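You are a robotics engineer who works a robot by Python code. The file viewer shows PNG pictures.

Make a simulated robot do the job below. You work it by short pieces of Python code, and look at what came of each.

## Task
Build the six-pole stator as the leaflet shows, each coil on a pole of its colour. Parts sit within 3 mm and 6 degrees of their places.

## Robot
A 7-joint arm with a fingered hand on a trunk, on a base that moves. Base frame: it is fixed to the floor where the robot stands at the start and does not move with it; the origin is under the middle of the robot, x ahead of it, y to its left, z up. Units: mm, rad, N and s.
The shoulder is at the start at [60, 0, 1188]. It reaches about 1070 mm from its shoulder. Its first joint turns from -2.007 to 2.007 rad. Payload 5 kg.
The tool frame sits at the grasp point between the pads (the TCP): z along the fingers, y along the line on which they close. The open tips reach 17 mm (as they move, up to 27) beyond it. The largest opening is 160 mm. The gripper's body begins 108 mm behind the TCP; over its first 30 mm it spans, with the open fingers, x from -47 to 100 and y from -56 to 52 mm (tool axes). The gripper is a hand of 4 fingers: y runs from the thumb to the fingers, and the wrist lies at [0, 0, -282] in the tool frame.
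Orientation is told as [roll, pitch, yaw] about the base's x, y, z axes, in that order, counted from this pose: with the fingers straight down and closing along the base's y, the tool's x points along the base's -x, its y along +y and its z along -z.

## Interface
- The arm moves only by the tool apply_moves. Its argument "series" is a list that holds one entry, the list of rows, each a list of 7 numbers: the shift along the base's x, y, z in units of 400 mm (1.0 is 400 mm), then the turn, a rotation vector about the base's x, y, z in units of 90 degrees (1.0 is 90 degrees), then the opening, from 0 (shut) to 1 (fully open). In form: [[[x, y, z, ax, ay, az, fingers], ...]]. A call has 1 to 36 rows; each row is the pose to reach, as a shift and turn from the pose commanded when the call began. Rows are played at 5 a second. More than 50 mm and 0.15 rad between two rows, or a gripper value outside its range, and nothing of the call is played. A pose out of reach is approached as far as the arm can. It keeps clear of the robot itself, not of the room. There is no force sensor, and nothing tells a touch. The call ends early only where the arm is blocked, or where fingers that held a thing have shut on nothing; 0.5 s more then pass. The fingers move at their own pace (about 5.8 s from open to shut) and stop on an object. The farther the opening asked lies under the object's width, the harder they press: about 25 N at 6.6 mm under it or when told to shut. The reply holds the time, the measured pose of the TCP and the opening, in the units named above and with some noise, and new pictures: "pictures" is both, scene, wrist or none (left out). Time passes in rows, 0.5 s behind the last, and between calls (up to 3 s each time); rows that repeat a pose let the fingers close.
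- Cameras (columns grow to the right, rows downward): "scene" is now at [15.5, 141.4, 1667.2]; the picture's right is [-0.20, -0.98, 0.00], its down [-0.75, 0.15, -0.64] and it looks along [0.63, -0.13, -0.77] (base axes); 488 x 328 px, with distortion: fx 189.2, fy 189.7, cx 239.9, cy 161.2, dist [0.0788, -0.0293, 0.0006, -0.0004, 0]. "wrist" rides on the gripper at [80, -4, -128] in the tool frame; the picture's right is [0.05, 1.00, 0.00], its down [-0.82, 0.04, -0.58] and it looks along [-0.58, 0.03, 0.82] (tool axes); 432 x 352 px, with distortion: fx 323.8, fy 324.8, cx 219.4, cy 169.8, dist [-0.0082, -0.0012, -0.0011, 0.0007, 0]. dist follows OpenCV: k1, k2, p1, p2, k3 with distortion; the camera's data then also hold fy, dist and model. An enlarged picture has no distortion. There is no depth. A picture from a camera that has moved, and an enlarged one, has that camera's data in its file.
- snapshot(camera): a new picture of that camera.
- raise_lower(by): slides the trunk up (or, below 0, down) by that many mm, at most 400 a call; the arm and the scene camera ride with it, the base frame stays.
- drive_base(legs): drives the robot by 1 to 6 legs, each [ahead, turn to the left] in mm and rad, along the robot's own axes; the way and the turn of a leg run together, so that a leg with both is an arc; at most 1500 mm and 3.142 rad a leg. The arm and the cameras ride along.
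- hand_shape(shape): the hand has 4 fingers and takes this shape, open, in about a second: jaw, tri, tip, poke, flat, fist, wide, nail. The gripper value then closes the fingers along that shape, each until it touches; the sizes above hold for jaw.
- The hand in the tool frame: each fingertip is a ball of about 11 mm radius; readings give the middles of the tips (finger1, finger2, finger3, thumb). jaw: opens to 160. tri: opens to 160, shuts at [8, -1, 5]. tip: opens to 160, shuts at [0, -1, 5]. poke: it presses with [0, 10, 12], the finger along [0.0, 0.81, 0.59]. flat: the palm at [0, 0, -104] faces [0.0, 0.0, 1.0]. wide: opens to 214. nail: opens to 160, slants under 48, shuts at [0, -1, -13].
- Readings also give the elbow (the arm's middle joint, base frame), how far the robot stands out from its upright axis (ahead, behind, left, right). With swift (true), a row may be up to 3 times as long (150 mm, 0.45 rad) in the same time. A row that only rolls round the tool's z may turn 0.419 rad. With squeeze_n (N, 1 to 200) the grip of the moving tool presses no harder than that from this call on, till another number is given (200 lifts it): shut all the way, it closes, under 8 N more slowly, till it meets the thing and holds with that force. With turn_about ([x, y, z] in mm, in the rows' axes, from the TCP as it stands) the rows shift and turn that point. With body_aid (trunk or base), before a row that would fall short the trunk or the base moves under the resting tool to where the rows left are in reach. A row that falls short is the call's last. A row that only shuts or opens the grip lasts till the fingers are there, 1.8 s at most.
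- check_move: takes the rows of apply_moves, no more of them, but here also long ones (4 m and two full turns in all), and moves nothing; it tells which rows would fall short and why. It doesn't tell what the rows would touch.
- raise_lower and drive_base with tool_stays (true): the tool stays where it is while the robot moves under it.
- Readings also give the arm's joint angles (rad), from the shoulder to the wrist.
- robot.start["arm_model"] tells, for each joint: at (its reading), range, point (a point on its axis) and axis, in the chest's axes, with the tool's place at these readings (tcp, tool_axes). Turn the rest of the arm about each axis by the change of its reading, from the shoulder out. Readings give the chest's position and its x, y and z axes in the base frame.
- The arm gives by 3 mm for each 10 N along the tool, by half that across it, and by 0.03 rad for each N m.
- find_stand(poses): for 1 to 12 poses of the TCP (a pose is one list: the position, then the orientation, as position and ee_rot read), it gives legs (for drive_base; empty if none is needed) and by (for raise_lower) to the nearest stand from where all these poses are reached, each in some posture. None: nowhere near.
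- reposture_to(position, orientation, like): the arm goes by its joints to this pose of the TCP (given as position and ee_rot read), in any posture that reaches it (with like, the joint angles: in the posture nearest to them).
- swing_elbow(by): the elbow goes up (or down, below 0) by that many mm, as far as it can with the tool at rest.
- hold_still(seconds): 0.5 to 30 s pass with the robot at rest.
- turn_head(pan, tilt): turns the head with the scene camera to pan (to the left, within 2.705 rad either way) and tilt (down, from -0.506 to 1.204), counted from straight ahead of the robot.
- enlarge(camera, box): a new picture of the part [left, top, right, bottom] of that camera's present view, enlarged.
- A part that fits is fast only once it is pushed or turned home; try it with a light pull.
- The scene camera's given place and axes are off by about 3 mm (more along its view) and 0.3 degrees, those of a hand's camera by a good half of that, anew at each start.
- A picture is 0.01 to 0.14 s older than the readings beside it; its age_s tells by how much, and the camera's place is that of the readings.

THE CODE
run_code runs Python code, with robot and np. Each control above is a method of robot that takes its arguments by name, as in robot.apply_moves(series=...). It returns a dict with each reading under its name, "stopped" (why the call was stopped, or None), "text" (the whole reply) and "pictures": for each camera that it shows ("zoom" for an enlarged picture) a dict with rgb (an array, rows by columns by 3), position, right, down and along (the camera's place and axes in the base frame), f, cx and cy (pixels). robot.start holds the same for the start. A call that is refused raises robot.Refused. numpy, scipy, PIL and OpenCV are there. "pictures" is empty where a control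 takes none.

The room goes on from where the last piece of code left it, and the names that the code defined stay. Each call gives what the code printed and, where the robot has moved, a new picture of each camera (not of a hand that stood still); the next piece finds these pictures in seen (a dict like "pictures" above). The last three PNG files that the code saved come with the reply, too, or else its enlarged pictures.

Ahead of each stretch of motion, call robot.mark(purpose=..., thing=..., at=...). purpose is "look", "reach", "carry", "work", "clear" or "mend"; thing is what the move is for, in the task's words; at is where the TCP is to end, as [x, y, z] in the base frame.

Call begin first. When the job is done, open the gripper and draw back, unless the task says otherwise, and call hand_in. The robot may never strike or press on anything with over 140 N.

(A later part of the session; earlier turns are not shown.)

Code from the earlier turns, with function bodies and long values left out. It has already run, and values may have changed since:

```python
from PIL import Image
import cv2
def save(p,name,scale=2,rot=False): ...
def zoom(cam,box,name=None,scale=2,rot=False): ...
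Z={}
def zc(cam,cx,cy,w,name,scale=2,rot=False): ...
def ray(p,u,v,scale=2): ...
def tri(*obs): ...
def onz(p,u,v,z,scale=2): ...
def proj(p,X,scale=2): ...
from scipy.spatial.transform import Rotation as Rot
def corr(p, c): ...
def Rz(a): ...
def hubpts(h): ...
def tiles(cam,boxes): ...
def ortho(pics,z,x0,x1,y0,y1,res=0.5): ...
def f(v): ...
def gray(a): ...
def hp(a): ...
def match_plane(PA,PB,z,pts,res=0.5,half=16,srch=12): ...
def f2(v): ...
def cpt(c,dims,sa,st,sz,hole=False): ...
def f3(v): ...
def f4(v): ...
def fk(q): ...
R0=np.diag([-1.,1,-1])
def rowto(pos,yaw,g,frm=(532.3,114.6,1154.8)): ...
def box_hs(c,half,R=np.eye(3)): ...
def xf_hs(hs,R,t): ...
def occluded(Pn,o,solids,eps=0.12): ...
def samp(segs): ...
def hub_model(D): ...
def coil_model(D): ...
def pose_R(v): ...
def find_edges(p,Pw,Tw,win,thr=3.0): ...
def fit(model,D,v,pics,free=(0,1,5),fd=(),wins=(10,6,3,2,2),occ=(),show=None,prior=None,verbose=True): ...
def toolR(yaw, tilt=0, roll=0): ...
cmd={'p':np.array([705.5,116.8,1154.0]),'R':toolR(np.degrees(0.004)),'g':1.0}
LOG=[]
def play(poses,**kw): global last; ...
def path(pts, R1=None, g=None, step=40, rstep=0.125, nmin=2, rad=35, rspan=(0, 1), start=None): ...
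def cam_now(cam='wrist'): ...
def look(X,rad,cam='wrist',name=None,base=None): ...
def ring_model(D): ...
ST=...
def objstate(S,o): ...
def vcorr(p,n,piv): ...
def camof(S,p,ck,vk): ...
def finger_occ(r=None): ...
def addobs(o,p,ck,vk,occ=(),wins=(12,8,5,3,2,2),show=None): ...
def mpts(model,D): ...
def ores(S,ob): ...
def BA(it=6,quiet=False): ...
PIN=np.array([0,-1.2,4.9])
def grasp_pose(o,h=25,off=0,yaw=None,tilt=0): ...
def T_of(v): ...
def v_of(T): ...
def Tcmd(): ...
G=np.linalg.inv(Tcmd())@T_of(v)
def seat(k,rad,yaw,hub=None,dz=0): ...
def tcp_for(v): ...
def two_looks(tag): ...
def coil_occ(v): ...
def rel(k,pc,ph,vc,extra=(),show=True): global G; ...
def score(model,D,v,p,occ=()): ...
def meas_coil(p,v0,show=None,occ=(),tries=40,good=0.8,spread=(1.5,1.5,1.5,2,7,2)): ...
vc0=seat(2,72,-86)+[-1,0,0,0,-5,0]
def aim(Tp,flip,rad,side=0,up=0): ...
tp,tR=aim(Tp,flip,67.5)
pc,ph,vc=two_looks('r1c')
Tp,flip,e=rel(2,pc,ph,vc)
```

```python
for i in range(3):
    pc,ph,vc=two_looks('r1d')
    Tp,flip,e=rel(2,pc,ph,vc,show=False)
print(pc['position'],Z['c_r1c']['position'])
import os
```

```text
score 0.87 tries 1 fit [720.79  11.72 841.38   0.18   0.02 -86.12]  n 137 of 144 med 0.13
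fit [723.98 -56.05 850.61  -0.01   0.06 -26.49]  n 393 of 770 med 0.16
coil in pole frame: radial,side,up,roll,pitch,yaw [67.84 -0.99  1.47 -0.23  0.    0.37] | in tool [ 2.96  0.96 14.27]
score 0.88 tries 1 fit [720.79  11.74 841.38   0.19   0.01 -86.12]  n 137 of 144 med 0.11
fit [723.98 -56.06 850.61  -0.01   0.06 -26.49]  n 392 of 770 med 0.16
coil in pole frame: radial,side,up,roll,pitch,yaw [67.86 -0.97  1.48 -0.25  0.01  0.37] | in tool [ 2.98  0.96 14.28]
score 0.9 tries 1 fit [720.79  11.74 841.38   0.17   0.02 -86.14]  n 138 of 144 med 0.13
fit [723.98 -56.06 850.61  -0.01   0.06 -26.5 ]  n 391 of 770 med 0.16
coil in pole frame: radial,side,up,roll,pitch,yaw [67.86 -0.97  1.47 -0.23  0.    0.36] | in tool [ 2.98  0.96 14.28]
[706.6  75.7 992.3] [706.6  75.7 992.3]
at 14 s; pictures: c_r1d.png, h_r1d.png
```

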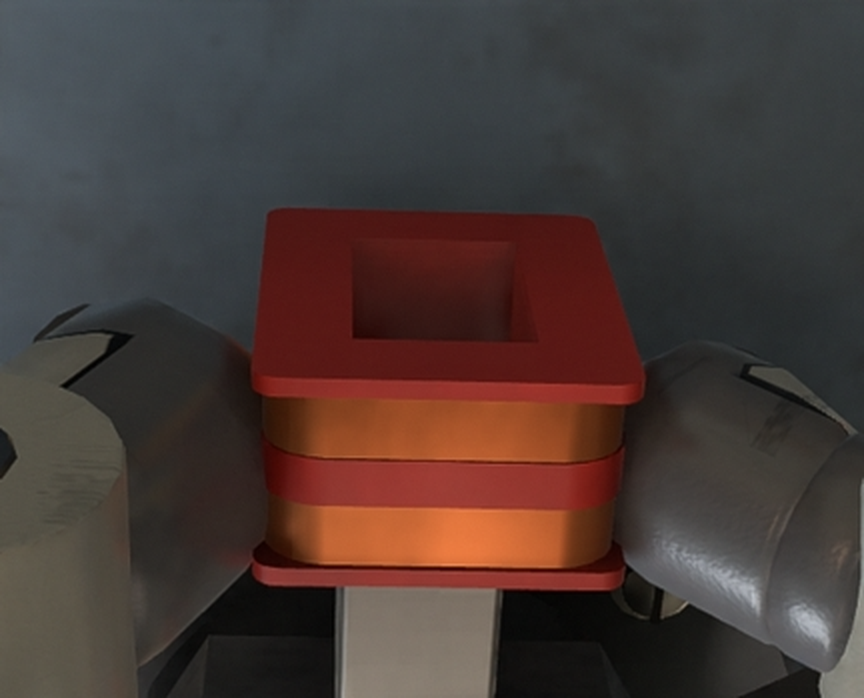

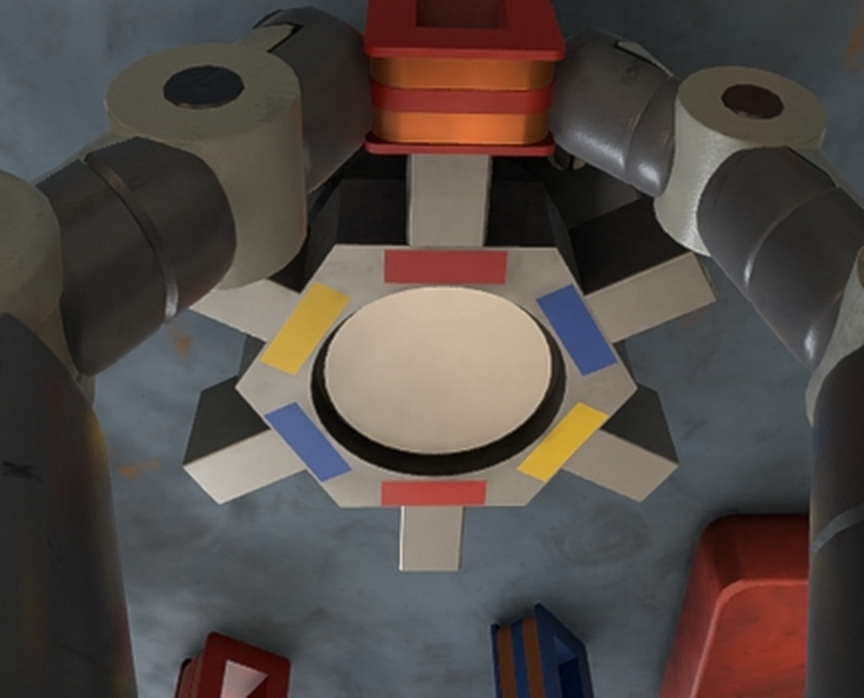

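```python
addobs('hub',ph,'cw','w5',finger_occ()+coil_occ(vc))
def step(k,rad,tag,side=0,up=0,n=2,show=False,extra=(),**kw):
    global Tp,flip,e,pc,ph,vc
    tp,tR=aim(Tp,flip,rad,side,up)
    play(path([tp],tR,nmin=n),**kw)
    pc,ph,vc=two_looks(tag)
    Tp,flip,e=rel(k,pc,ph,vc,show=show,extra=extra)
step(2,65.6,'r1e')
```

```text
hub w5 fit [723.98 -56.06 850.6    0.     0.   -26.47]  n 377 of 385 med 0.15
rows 2 t 14.2 stopped None pos [719.7, 4.9, 854.0] err [ 1.03 -0.14  0.21] [-0.03  0.24 -0.14] gap 23.5 
 tips [[29.8, 95.4, 3.4], [0.6, 22.6, 6.0], [-29.7, 102.1, 1.7], [0.0, -25.9, 3.3]] q [0.094, 0.66, 0.051, 2.025, 0.03, 0.506, -0.374] trunk [-797.0, 193.0]
score 0.85 tries 1 fit [719.28   8.76 840.47  -0.27   0.01 -86.68]  n 133 of 143 med 0.12
fit [723.12 -56.31 851.53   0.01  -0.07 -26.43]  n 384 of 754 med 0.19
coil in pole frame: radial,side,up,roll,pitch,yaw [65.18 -0.21 -0.31  0.33 -0.03 -0.25] | in tool [ 2.4   0.27 13.63]
at 14 s; pictures: scene, wrist, c_r1e.png, h_r1e.png
```

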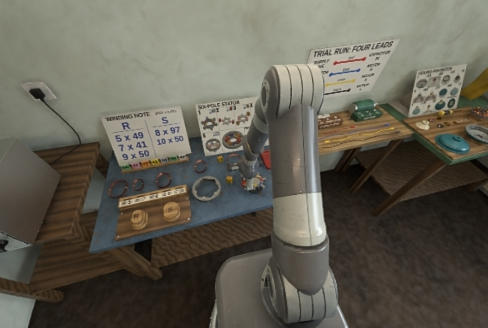

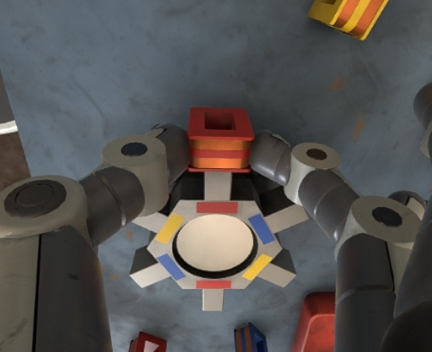

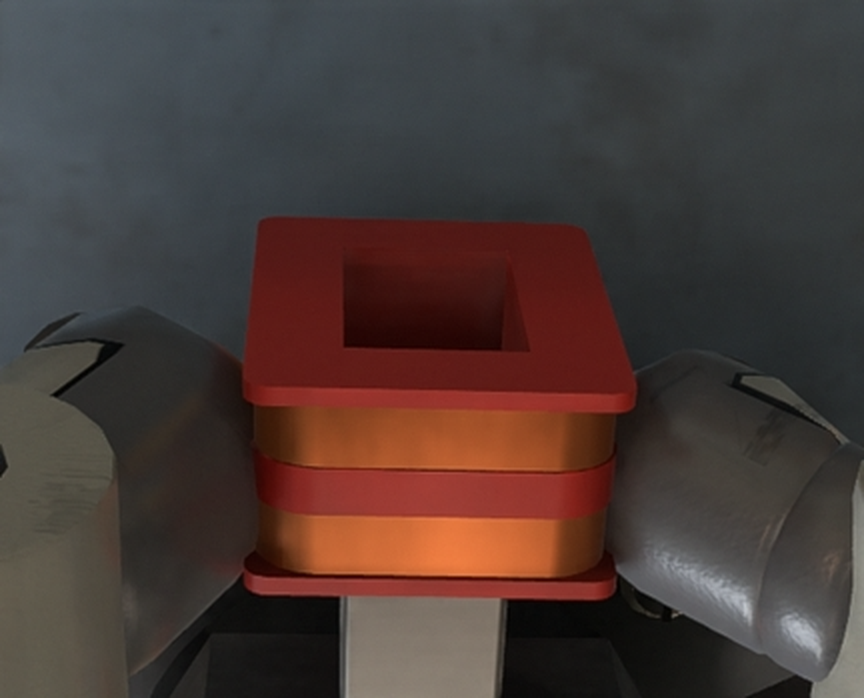

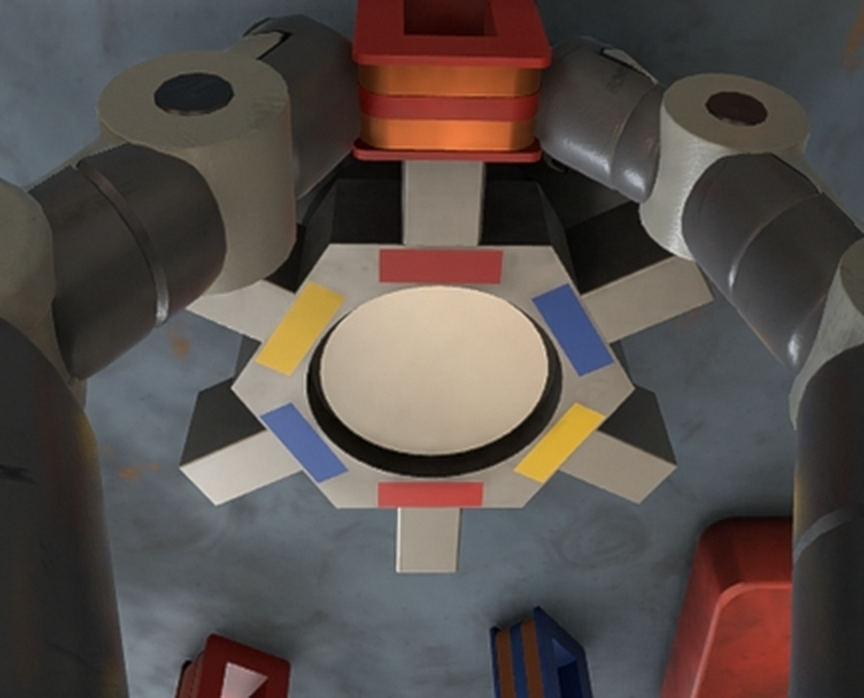

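```python
def incam(pc,vc):
    q=corr(pc,ST['cw']);T=np.eye(4);T[:3,:3]=np.stack([q['right'],q['down'],q['along']],1);T[:3,3]=q['position'];return np.linalg.inv(T)@T_of(vc)
def rel(k,pc,ph,vc,extra=(),show=True):
    global G,Gc,vcm,vhm
    vc=meas_coil(pc,vc,show='b.png' if show else None);vcm=vc
    vh=fit(hub_model,ST['HD'],objstate(ST,'hub')[2],[corr(ph,ST['cw']),corr(pc,ST['cw'])],free=range(6),wins=(12,8,5,3,2,2),occ=finger_occ()+coil_occ(vc)+list(extra),show='a.png' if show else None);vhm=vh
    Tp=T_of(vh)@T_of([0,0,-ST['HD'][2]/2,0,0,60*k]);Tr=np.linalg.inv(Tp)@T_of(vc)
    flip=Tr[0,0]<0
    e=v_of(Tr@T_of([0,0,0,0,0,180 if flip else 0]))
    G=np.linalg.inv(Tcmd())@T_of(vc);g=incam(pc,vc)
    print('>> coil in pole frame: radial,side,up,roll,pitch,yaw',e,'| slip',v_of(np.linalg.inv(Gc)@g) if Gc is not None else '');Gc=g
    return Tp,flip,e
Gc=None;Tp,flip,e=rel(2,pc,ph,vc,show=False)
step(2,61,'r1f',n=3)
```

```text
score 0.85 tries 1 fit [719.28   8.76 840.47  -0.27   0.01 -86.68]  n 133 of 143 med 0.12
fit [723.12 -56.31 851.53   0.01  -0.07 -26.43]  n 384 of 754 med 0.19
>> coil in pole frame: radial,side,up,roll,pitch,yaw [65.18 -0.21 -0.31  0.33 -0.03 -0.25] | slip 
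rows 3 t 15.1 stopped None pos [719.5, 2.3, 854.7] err [0.84 1.44 0.6 ] [ 0.02  0.06 -0.38] gap 23.5 
 tips [[29.8, 95.4, 3.4], [0.6, 22.6, 6.0], [-29.7, 102.1, 1.7], [0.0, -25.9, 3.3]] q [0.103, 0.656, 0.052, 2.033, 0.033, 0.489, -0.377] trunk [-797.0, 193.0]
score 0.87 tries 1 fit [718.94   4.18 839.31   0.11  -0.58 -86.65]  n 136 of 144 med 0.15
fit [722.96 -57.13 850.33  -0.12   0.03 -26.56]  n 374 of 732 med 0.15
>> coil in pole frame: radial,side,up,roll,pitch,yaw [61.45  0.32 -0.2  -0.2   0.49 -0.09] | slip [ 0.02  0.01  0.11 -0.11 -0.46 -0.  ]
at 15 s; pictures: scene, wrist, c_r1f.png, h_r1f.png
```

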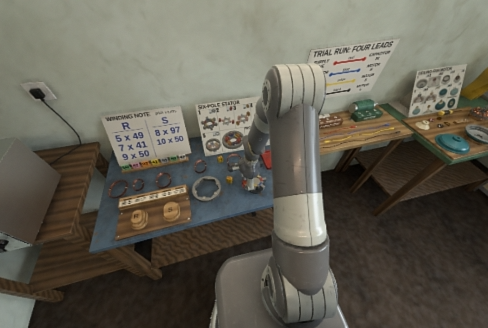

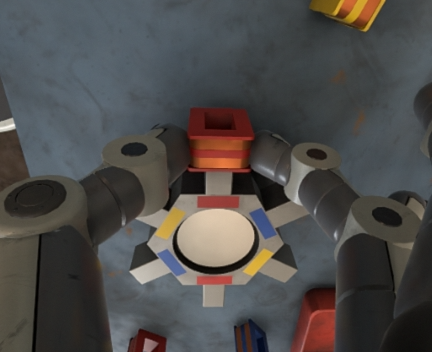

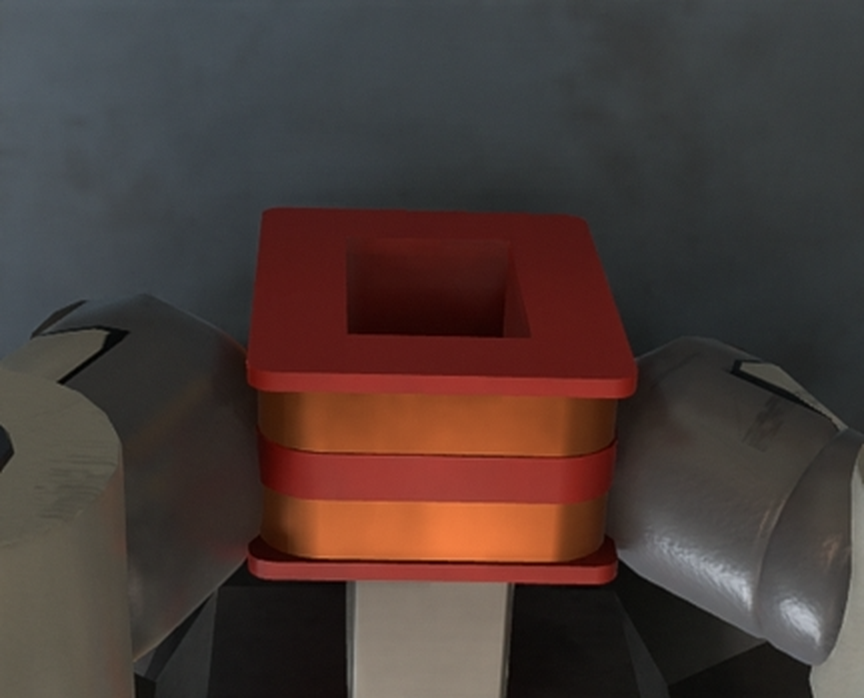

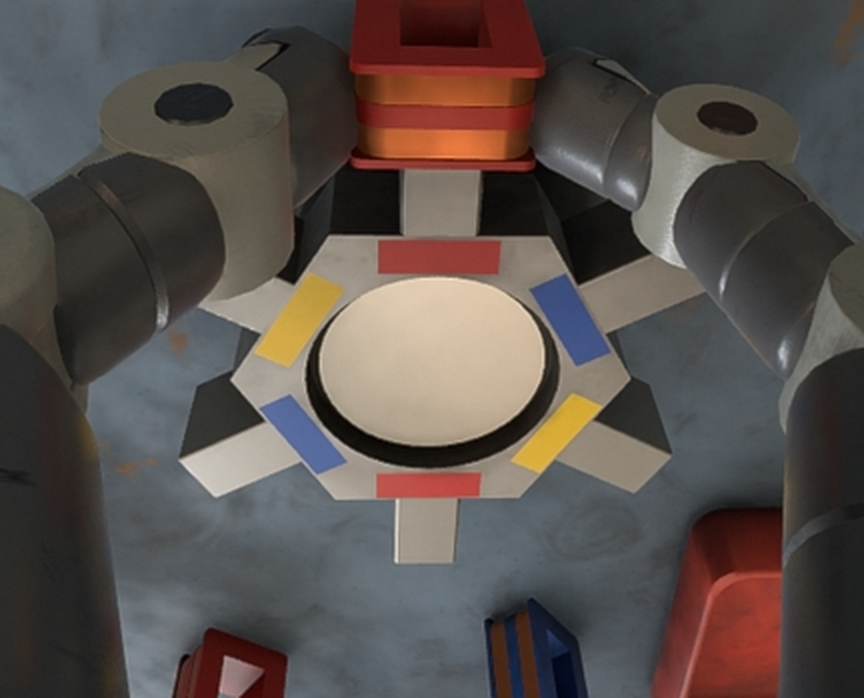

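```python
robot.mark(purpose='work',thing='first red coil',at=[float(x) for x in aim(Tp,flip,42.3)[0]])
step(2,42.3,'r1g',n=6)
```

```text
rows 6 t 16.6 stopped None pos [719.2, -15.0, 853.5] err [-1.    3.36 -0.8 ] [ 0.11 -0.08 -0.06] gap 23.5 
 tips [[29.8, 95.4, 3.4], [0.3, 20.4, 6.2], [-29.7, 102.1, 1.7], [0.0, -25.9, 3.3]] q [0.161, 0.663, 0.072, 2.021, 0.03, 0.506, -0.433] trunk [-797.0, 193.0]
score 0.83 tries 3 fit [720.3  -11.44 839.18   0.11   0.16 -86.43]  n 131 of 143 med 0.12
fit [723.61 -57.15 850.28   0.15   0.19 -26.19]  n 384 of 656 med 0.18
>> coil in pole frame: radial,side,up,roll,pitch,yaw [45.79  0.26 -0.55 -0.2   0.07 -0.24] | slip [-0.03 -0.15  0.19  0.07 -0.07  0.01]
at 17 s; pictures: scene, wrist, c_r1g.png, h_r1g.png
```

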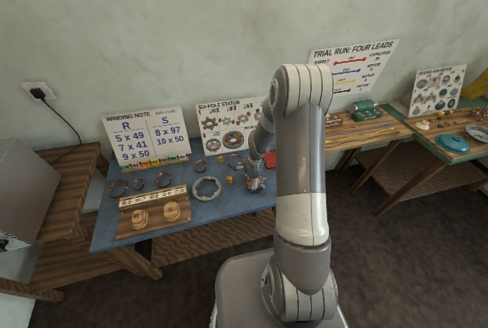

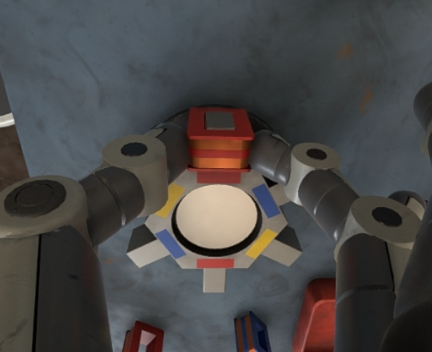

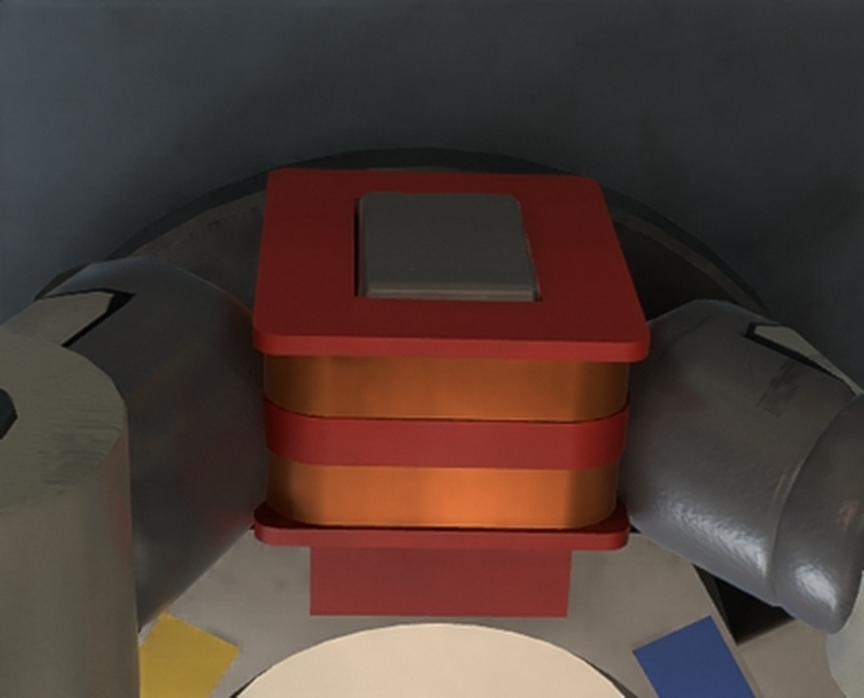

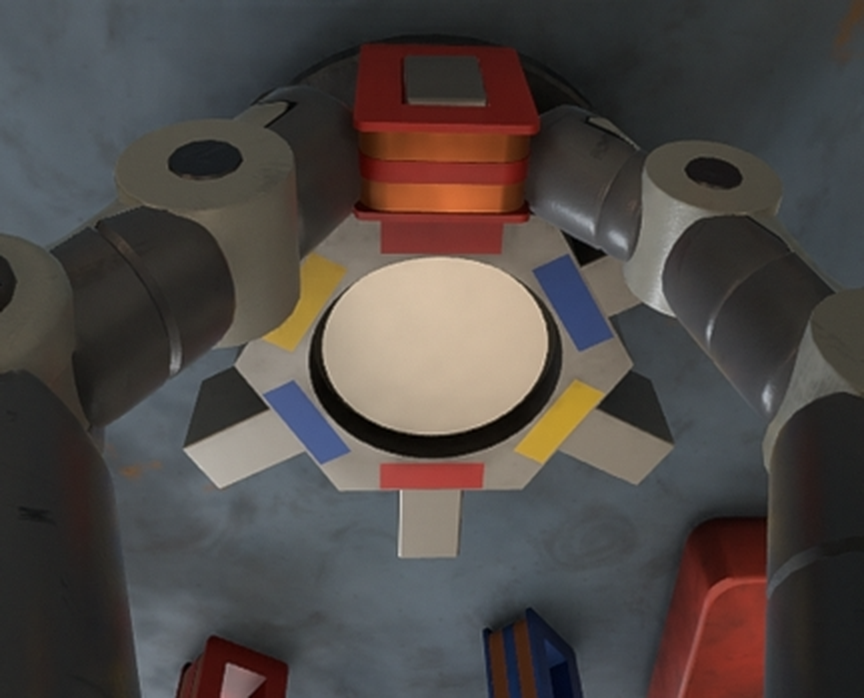

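```python
def Tmeas(r=None):
    r=r or last;T=np.eye(4);T[:3,:3]=Rot.from_euler('xyz',r['ee_rot']).as_matrix()@R0;T[:3,3]=r['position'];return T
def tips_in(T):
    return (np.linalg.inv(T)@Tmeas()@np.c_[np.array(last['fingertips']),np.ones(4)].T).T[:,:3]
print(tips_in(Tp))
print('corner',ST['HD'][3],ST['HD'][3]*np.tan(np.pi/6))
q=corr(look(cmd['p'],60,name='a'),ST['cw'])
im=cv2.resize(q['rgb'],None,fx=2,fy=2,interpolation=cv2.INTER_CUBIC)
for t in tips_in(np.eye(4))[[1,3]]:
    dv=t-q['position'];dv/=np.linalg.norm(dv);a=np.cross(dv,[0,0,1]);a/=np.linalg.norm(a);b=np.cross(dv,a)
    for u in proj(q,[t+11*(a*np.cos(x)+b*np.sin(x)) for x in np.linspace(0,6.28,50)]+[t]): cv2.circle(im,(int(u[0]),int(u[1])),1,(0,255,0),-1)
Image.fromarray(im).save('a.png')
```

```text
[[  71.4   -94.     17.71]
 [  43.08  -19.05    8.57]
 [  11.96 -100.3    13.75]
 [  42.95   27.33    9.33]]
corner 34.21140003507329 19.751961019603534
at 17 s; pictures: a.png
```

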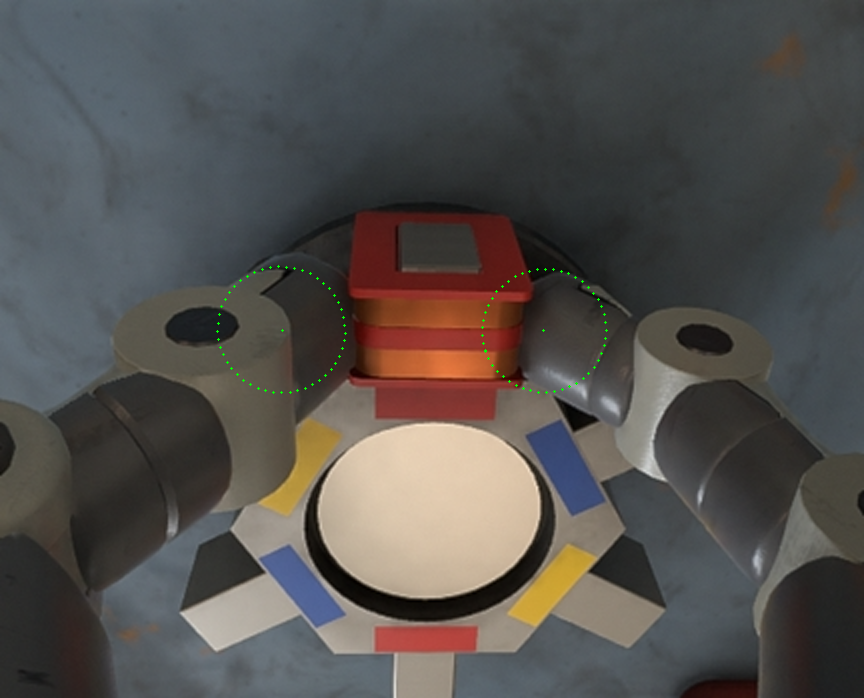

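```python
ur=Rz(ST['hub'][3]+120)[:,0];p0=cmd['p'].copy();Rr=cmd['R']
robot.mark(purpose='mend',thing='first red coil',at=[float(x) for x in p0+ur*11])
dz=np.array([0,0,-1.5])
r=play([(p0+ur*3,Rr,34/160),(p0+ur*3.5,Rr,34/160),(p0+ur*7+dz/2,Rr,34/160),(p0+ur*11+dz,Rr,34/160),(p0+ur*11+dz,Rr,0.0)])
pc,ph,vc=two_looks('r1h')
Tp,flip,e=rel(2,pc,ph,vcm,show=False);print(tips_in(Tp))
```

```text
rows 5 t 18.8 stopped None pos [720.3, -7.9, 852.7] err [ 0.76 -0.52 -0.1 ] [ 0.11 -0.13  0.04] gap 24.3 
 tips [[29.6, 113.3, -6.1], [-0.3, 21.7, 5.4], [-31.0, 113.5, -4.9], [0.3, -24.7, 3.8]] q [0.143, 0.663, 0.07, 2.026, 0.033, 0.494, -0.415] trunk [-797.0, 193.0]
score 0.7 tries 40 fit [719.76 -10.54 839.33   0.1    0.99 -86.37]  n 126 of 152 med 0.14
fit [722.64 -56.82 849.45   0.16   0.12 -25.97]  n 330 of 644 med 0.17
>> coil in pole frame: radial,side,up,roll,pitch,yaw [46.34 -0.38  0.44 -0.12 -0.79 -0.4 ] | slip [ 6.63  0.68  2.91 -0.09  0.94 -0.15]
[[  76.46 -114.21   27.96]
 [  48.96  -23.02    9.39]
 [  16.28 -114.02   20.69]
 [  49.95   23.4     8.94]]
at 19 s; pictures: scene, wrist, c_r1h.png, h_r1h.png
```

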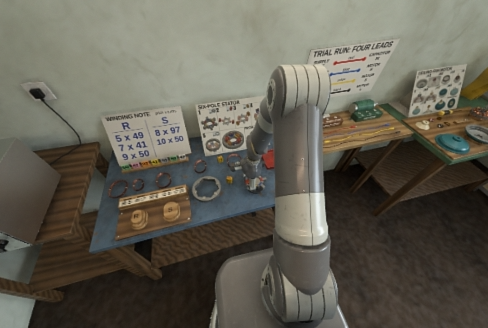

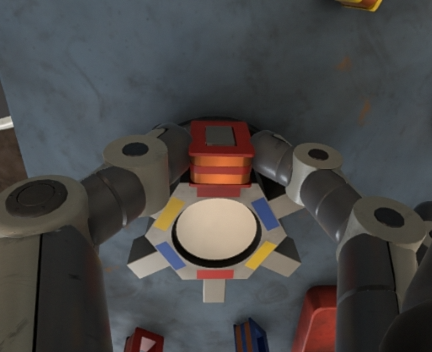

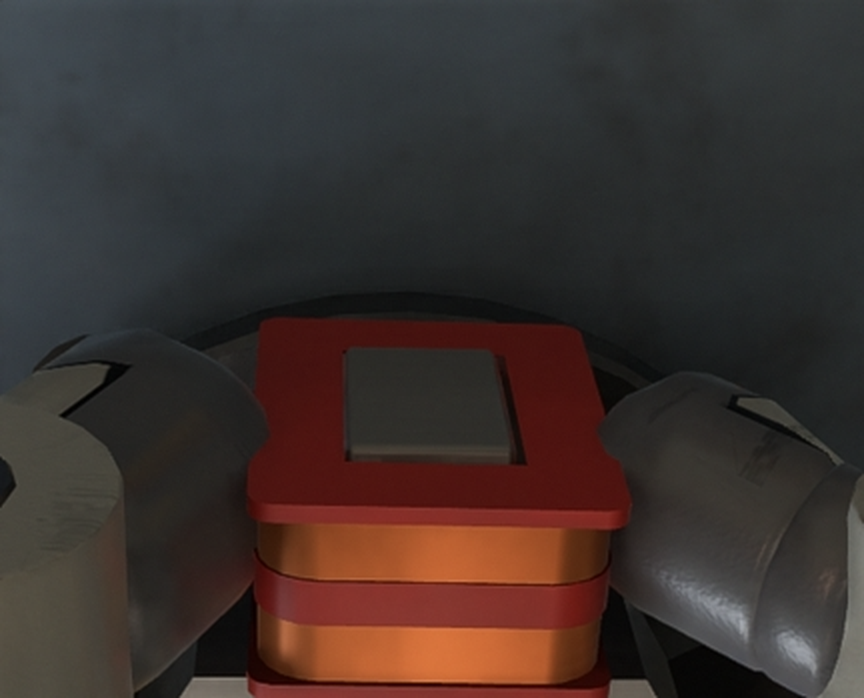

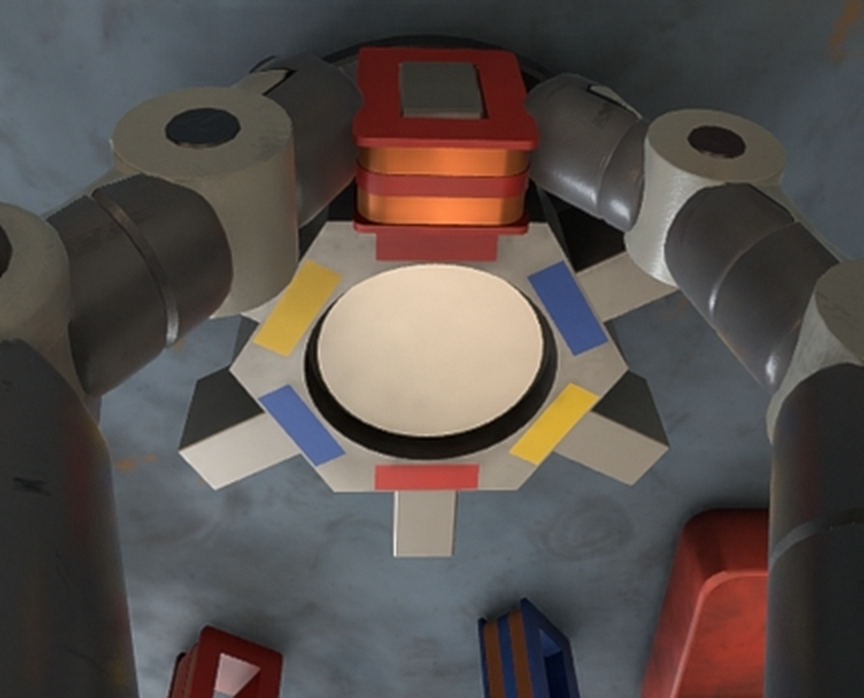

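```python
def two_looks(tag,vc=None):
    b=cam_now();vc=v_of(Tcmd()@G) if vc is None else vc
    pc=look(vc[:3],32,name='c_'+tag,base=b);ph=look(ST['hub'][:3],68,name='h_'+tag,base=b);return pc,ph,vc
def shove(k,dr,tag,n=3,extra=(),**kw):
    global Tp,flip,e,pc,ph,vc
    play(path([cmd['p']+Tp[:3,0]*dr],nmin=n),**kw)
    pc,ph,vc=two_looks(tag,v_of(Tp@T_of([max(43.4,e[0]+dr),0,0,0,0,180*flip])))
    Tp,flip,e=rel(k,pc,ph,vc,show=False,extra=extra)
robot.mark(purpose='work',thing='first red coil',at=[float(x) for x in cmd['p']-ur*5])
shove(2,-5,'r1i')
```

```text
rows 3 t 19.6 stopped None pos [720.2, -10.9, 852.2] err [ 0.31  1.47 -0.59] [ 0.06 -0.19  0.04] gap 24.3 
 tips [[29.5, 97.9, 3.3], [-0.3, 21.7, 5.4], [-30.7, 97.4, 3.2], [0.3, -24.7, 3.8]] q [0.152, 0.665, 0.072, 2.025, 0.033, 0.494, -0.422] trunk [-797.0, 193.0]
score 0.68 tries 40 fit [721.2  -12.63 840.49   0.02   0.19 -86.1 ]  n 133 of 154 med 0.17
fit [723.69 -55.61 851.12   0.1    0.16 -26.39]  n 402 of 674 med 0.22
>> coil in pole frame: radial,side,up,roll,pitch,yaw [43.02 -0.24 -0.03 -0.1  -0.02  0.29] | slip [ 0.02  0.23 -0.08 -0.17 -0.77  0.05]
at 20 s; pictures: scene, wrist, c_r1i.png, h_r1i.png
```

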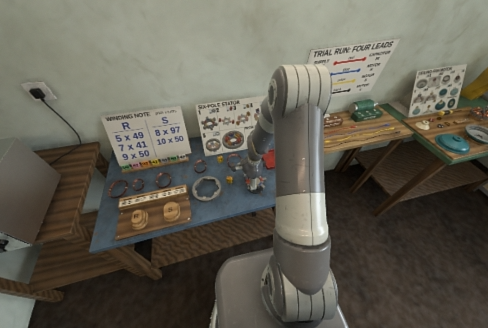

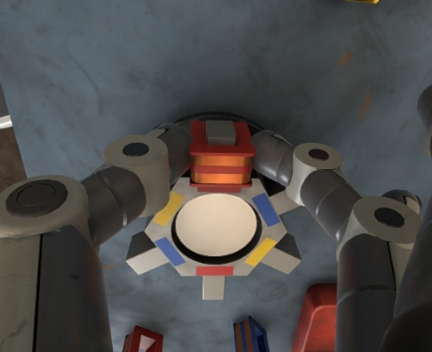

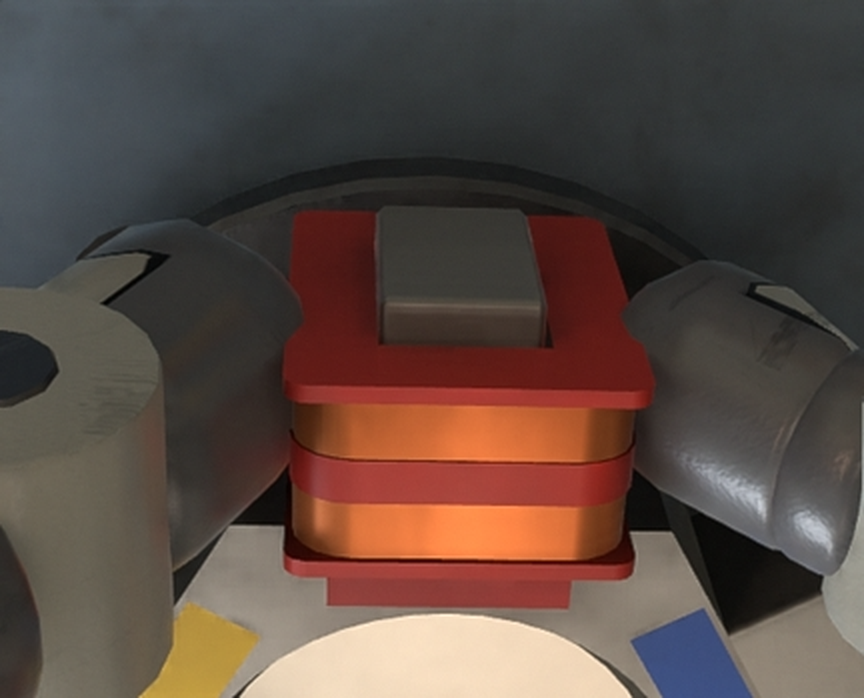

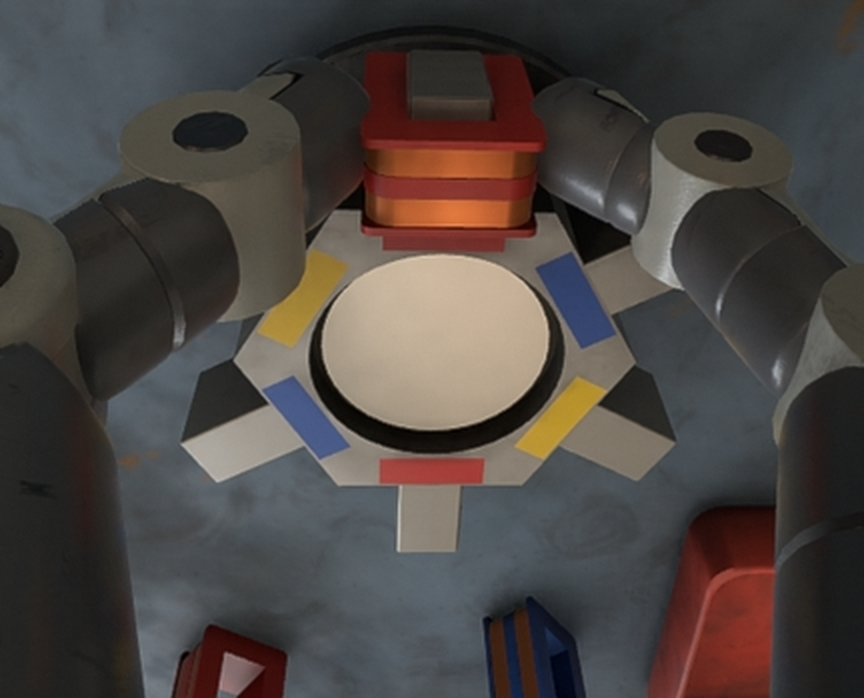

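```python
shove(2,2.7,'r1j',n=2)
```

```text
rows 2 t 20.5 stopped None pos [720.3, -10.8, 852.6] err [ 0.58 -1.12 -0.19] [-0.  -0.2  0.1] gap 23.9 
 tips [[29.4, 95.7, 4.7], [-0.3, 21.7, 5.4], [-29.9, 95.7, 4.4], [0.3, -24.7, 3.8]] q [0.148, 0.665, 0.07, 2.025, 0.033, 0.496, -0.421] trunk [-797.0, 193.0]
score 0.67 tries 40 fit [721.08 -11.98 841.39   0.38   1.15 -85.92]  n 128 of 144 med 0.26
fit [723.56 -55.58 851.17   0.1    0.13 -26.36]  n 398 of 670 med 0.2
>> coil in pole frame: radial,side,up,roll,pitch,yaw [43.65 -0.29  0.83 -0.43 -1.    0.44] | slip [-0.59 -0.07  0.55  0.39  1.01  0.22]
at 21 s; pictures: scene, wrist, c_r1j.png, h_r1j.png
```

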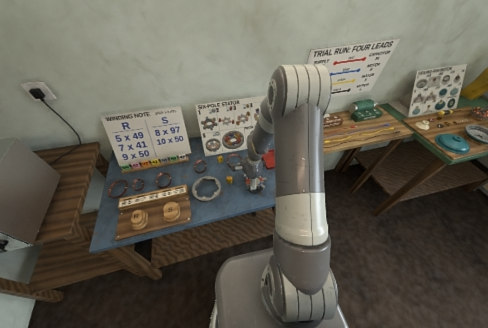

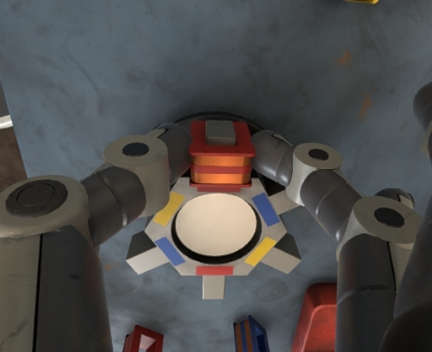

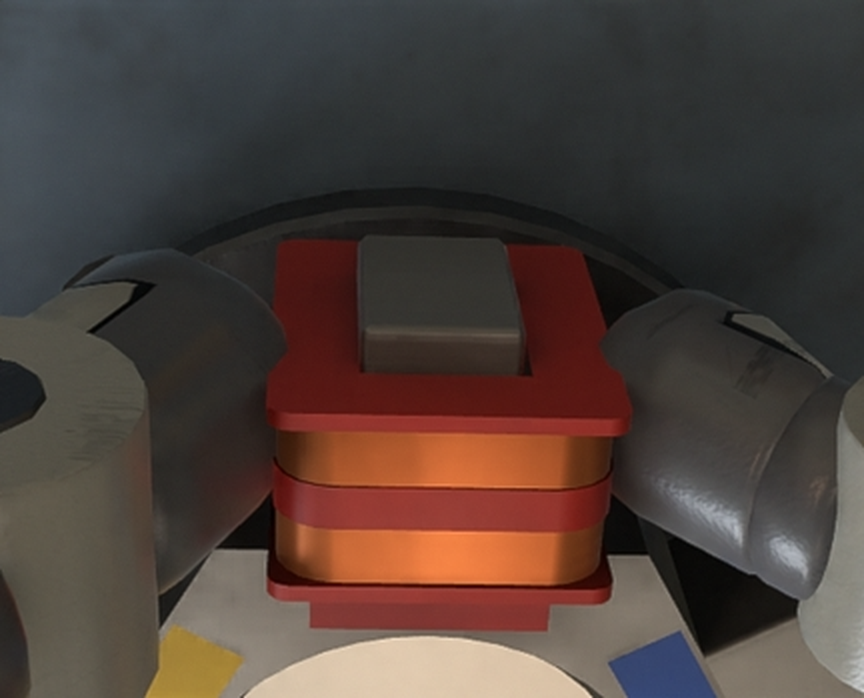

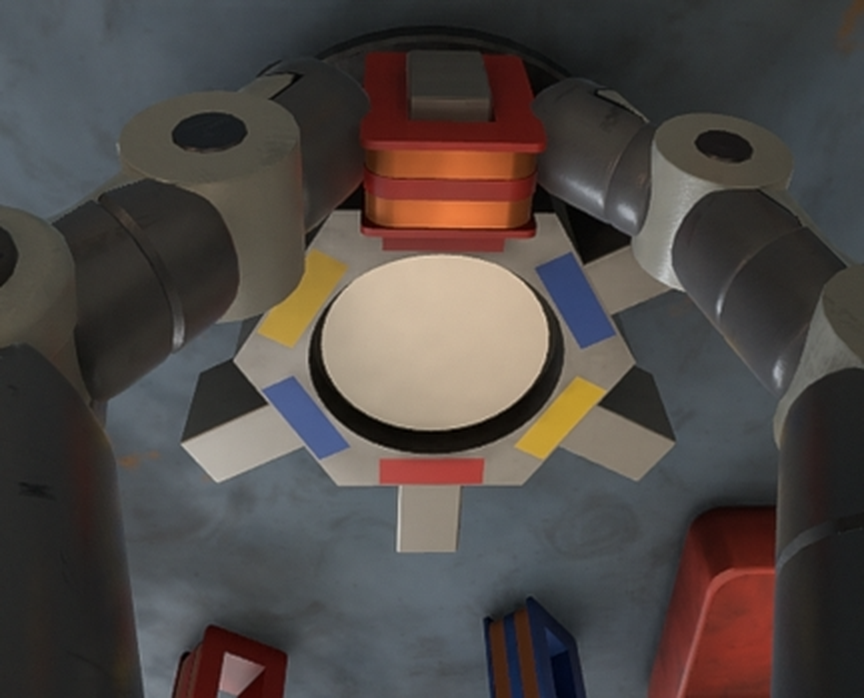

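```python
def tip_occ():
    T=Tmeas();return [('s',(T@np.r_[t,1])[:3],ra) for t,ra in(((0.5,22.5,5.6),12),((0.5,-25,3.8),13.3))]
def rel(k,pc,ph,vc,extra=(),show=True):
    global G,Gc,vcm,vhm
    vh=fit(hub_model,ST['HD'],objstate(ST,'hub')[2],[corr(ph,ST['cw']),corr(pc,ST['cw'])],free=range(6),wins=(12,8,5,3,2,2),occ=finger_occ()+coil_occ(vc)+list(extra)+seated_occ(),show='a.png' if show else None);vhm=vh
    hs=[xf_hs(h,pose_R(vh),vh[:3]) for h in hub_model(ST['HD']+[.4,1.6,1.2,0,0,0,0,0])[2]]
    vc=meas_coil(pc,vc,show='b.png' if show else None,occ=tip_occ()+hs,tries=25);vcm=vc
    Tp=T_of(vh)@T_of([0,0,-ST['HD'][2]/2,0,0,60*k]);Tr=np.linalg.inv(Tp)@T_of(vc)
    flip=Tr[0,0]<0
    e=v_of(Tr@T_of([0,0,0,0,0,180 if flip else 0]))
    G=np.linalg.inv(Tcmd())@T_of(vc);g=incam(pc,vc)
    print('>> coil in pole frame: radial,side,up,roll,pitch,yaw',e,'| slip',v_of(np.linalg.inv(Gc)@g) if Gc is not None else '','| pinch at',(np.linalg.inv(Tp)@Tmeas()@np.r_[PIN,1])[:3]);Gc=g
    return Tp,flip,e
SEATED=[]
def seated_occ(): return sum([coil_occ(seat(k,43.3,0)) for k in SEATED],[])
for t in('r1i','r1j'): Tp,flip,e=rel(2,Z['c_'+t],Z['h_'+t],vc,show=False)
shove(2,0.9,'r1k',n=1)
```

```text
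fit [723.68 -55.6  851.13   0.11   0.14 -26.36]  n 402 of 676 med 0.21
score 0.98 tries 12 fit [721.21 -12.62 840.51  -0.05   0.2  -86.15]  n 89 of 84 med 0.12
>> coil in pole frame: radial,side,up,roll,pitch,yaw [43.03 -0.27 -0.01 -0.01 -0.03  0.21] | slip [ 0.59  0.07 -0.52 -0.45 -1.   -0.27] | pinch at [45.42  1.5   7.14]
fit [723.56 -55.59 851.17   0.1    0.12 -26.35]  n 400 of 674 med 0.19
score 0.99 tries 12 fit [721.12 -12.59 840.73  -0.02   0.37 -86.2 ]  n 89 of 83 med 0.12
>> coil in pole frame: radial,side,up,roll,pitch,yaw [43.04 -0.31  0.18 -0.03 -0.23  0.15] | slip [ 0.04 -0.08 -0.13  0.06  0.22 -0.01] | pinch at [45.4   1.38  7.12]
rows 1 t 21.1 stopped None pos [719.5, -9.6, 852.9] err [-0.16 -0.82  0.1 ] [-0.  -0.2  0.1] gap 23.9 
 tips [[29.4, 95.7, 4.7], [-0.3, 21.7, 5.4], [-29.9, 95.7, 4.4], [0.3, -24.7, 3.8]] q [0.145, 0.663, 0.07, 2.028, 0.033, 0.494, -0.417] trunk [-797.0, 193.0]
fit [723.61 -56.45 850.74   0.11   0.17 -26.39]  n 408 of 680 med 0.22
score 0.93 tries 1 fit [720.94 -12.58 840.41   0.1    0.08 -86.3 ]  n 91 of 85 med 0.15
>> coil in pole frame: radial,side,up,roll,pitch,yaw [43.92 -0.12  0.26 -0.19  0.1   0.09] | slip [ 0.18  0.04 -0.04  0.15 -0.27  0.03] | pinch at [47.51  2.12  7.81]
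at 21 s; pictures: scene, wrist, c_r1k.png, h_r1k.png
```

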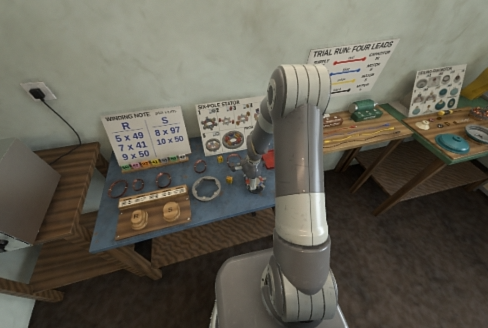

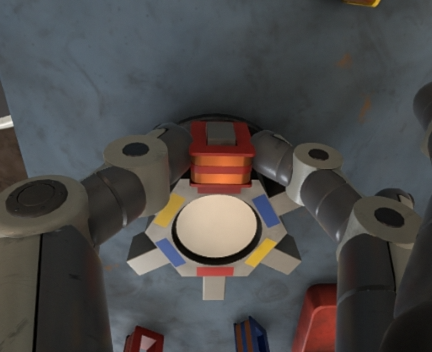

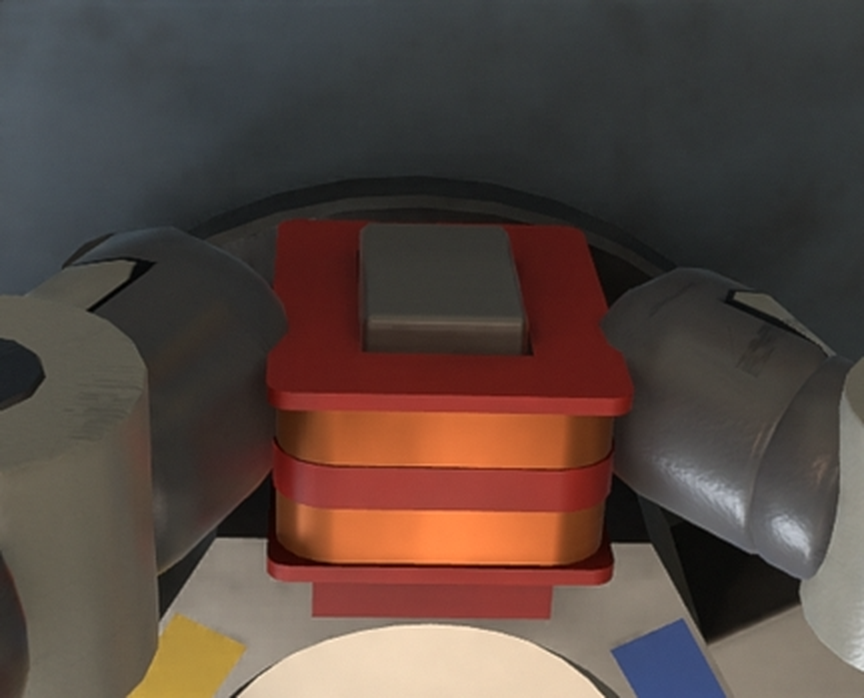

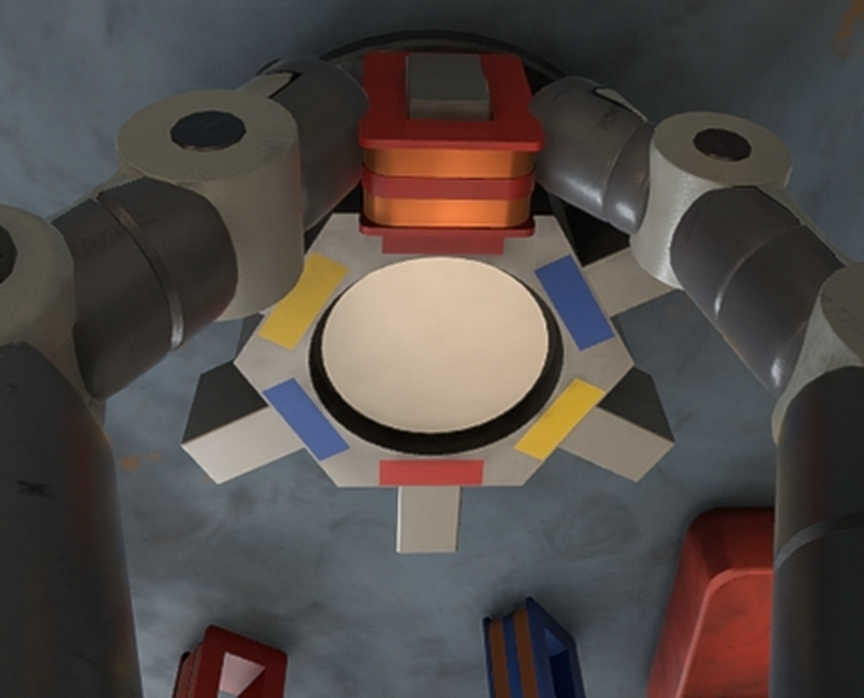

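```python
for t,li in zip(('r1e','r1f','r1g','r1h','r1i','r1j','r1k'),range(len(LOG)-7,len(LOG))):
    ph_=Z['h_'+t];q=corr(ph_,ST['cw'])
    vh=fit(hub_model,ST['HD'],objstate(ST,'hub')[2],[q],free=range(6),wins=(12,8,5,3,2,2),occ=coil_occ(seat(2,{'r1e':65,'r1f':61}.get(t,44),0))+finger_occ(),verbose=False)
    Tc=np.eye(4);Tc[:3,:3]=np.stack([q['right'],q['down'],q['along']],1);Tc[:3,3]=q['position']
    Tp_=T_of(vh)@T_of([0,0,-ST['HD'][2]/2,0,0,120]);Tn=T_of(objstate(ST,'hub')[2])@T_of([0,0,-ST['HD'][2]/2,0,0,120])
    if t=='r1e':
        Rc=np.array([[.05,1,0],[-.8155,.041,-.5772],[-.5765,.0296,.8166]]).T
        p0_=robot.start['pictures']['wrist'];q0=corr(p0_,ST['cw']);T0=np.eye(4);T0[:3,:3]=np.stack([q0['right'],q0['down'],q0['along']],1);T0[:3,3]=q0['position']
        TC=np.linalg.inv(Tmeas(robot.start))@T0
    Tt=np.linalg.inv(Tp_)@Tc@np.linalg.inv(TC)
    c=(np.linalg.inv(Tn)@np.r_[LOG[li][0],1])[:3]
    print(t,'seen',Tt[:3,3],'cmd',c,'diff',Tt[:3,3]-c,'hub yaw',round(vh[5],2),'rot',np.degrees(Rot.from_matrix(Tt[:3,:3]@(Tn[:3,:3].T@LOG[li][1]).T).as_rotvec()))
print(TC)
```

```text
r1e seen [62.68 -0.39 14.84] cmd [61.97  0.82 14.57] diff [ 0.72 -1.21  0.27] hub yaw -26.5 rot [ 0.22  0.09 -0.04]
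r1f seen [58.97  0.17 14.83] cmd [57.79  1.08 14.88] diff [ 1.18 -0.91 -0.05] hub yaw -26.54 rot [-0.02  0.12 -0.22]
r1g seen [43.22 -0.15 14.56] cmd [38.51  0.7  15.08] diff [ 4.71 -0.85 -0.52] hub yaw -26.09 rot [-0.07 -0.05 -0.55]
r1h seen [50.25 -0.02 12.37] cmd [49.51  0.7  13.58] diff [ 0.74 -0.72 -1.21] hub yaw -25.99 rot [-0.17  0.13 -0.44]
r1i seen [47.12  0.32 12.23] cmd [44.51  0.65 13.56] diff [ 2.61 -0.33 -1.33] hub yaw -26.29 rot [-0.23  0.04  0.07]
r1j seen [47.24  0.24 12.57] cmd [47.21  0.66 13.57] diff [ 0.03 -0.42 -1.  ] hub yaw -26.3 rot [-0.22  0.1   0.05]
r1k seen [48.23  0.41 12.69] cmd [48.11  0.66 13.57] diff [ 0.11 -0.25 -0.89] hub yaw -26.31 rot [-0.21  0.09 -0.06]
[[   0.05   -0.81   -0.58   83.11]
 [   1.      0.04    0.03   -4.08]
 [   0.     -0.58    0.82 -129.02]
 [   0.      0.      0.      1.  ]]
at 21 s; pictures: none, as the robot has not moved
```

```python
shove(2,-5.8,'r1l',n=4,squeeze_n=25)
def diff():
    q=corr(ph,ST['cw']);Tc=np.eye(4);Tc[:3,:3]=np.stack([q['right'],q['down'],q['along']],1);Tc[:3,3]=q['position']
    Tt=np.linalg.inv(Tp)@Tc@np.linalg.inv(TC);k=round((v_of(Tp)[5]-ST['hub'][3])/60)
    Tn=T_of(objstate(ST,'hub')[2])@T_of([0,0,-ST['HD'][2]/2,0,0,60*k]);c=(np.linalg.inv(Tn)@np.r_[cmd['p'],1])[:3]
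    print('   tcp seen',Tt[:3,3],'minus cmd',Tt[:3,3]-c,'pinch',(Tt@np.r_[PIN,1])[:3]);return Tt[:3,3]-c
diff()
```

```text
rows 4 t 22.1 stopped None pos [720.0, -11.5, 853.2] err [-0.02  3.07  0.42] [ 0.06 -0.19  0.1 ] gap 23.7 
 tips [[29.4, 95.7, 4.7], [-0.3, 21.7, 5.4], [-30.1, 93.1, 3.6], [-0.2, -24.6, 3.7]] q [0.155, 0.665, 0.073, 2.023, 0.033, 0.499, -0.426] trunk [-797.0, 193.0]
fit [723.97 -56.99 851.24   0.39   0.39 -26.56]  n 398 of 674 med 0.2
score 0.93 tries 1 fit [721.74 -13.97 841.11  -0.2    0.52 -86.39]  n 87 of 84 med 0.1
>> coil in pole frame: radial,side,up,roll,pitch,yaw [42.98 -0.38  0.2   0.06  0.01  0.18] | slip [-0.45  0.01  0.27 -0.26  0.22 -0.15] | pinch at [46.12  2.2   7.33]
   tcp seen [46.84  0.26 12.16] minus cmd [ 4.53 -0.39 -1.4 ] pinch [47.31  1.23  7.23]
at 22 s; pictures: scene, wrist, c_r1l.png, h_r1l.png
```

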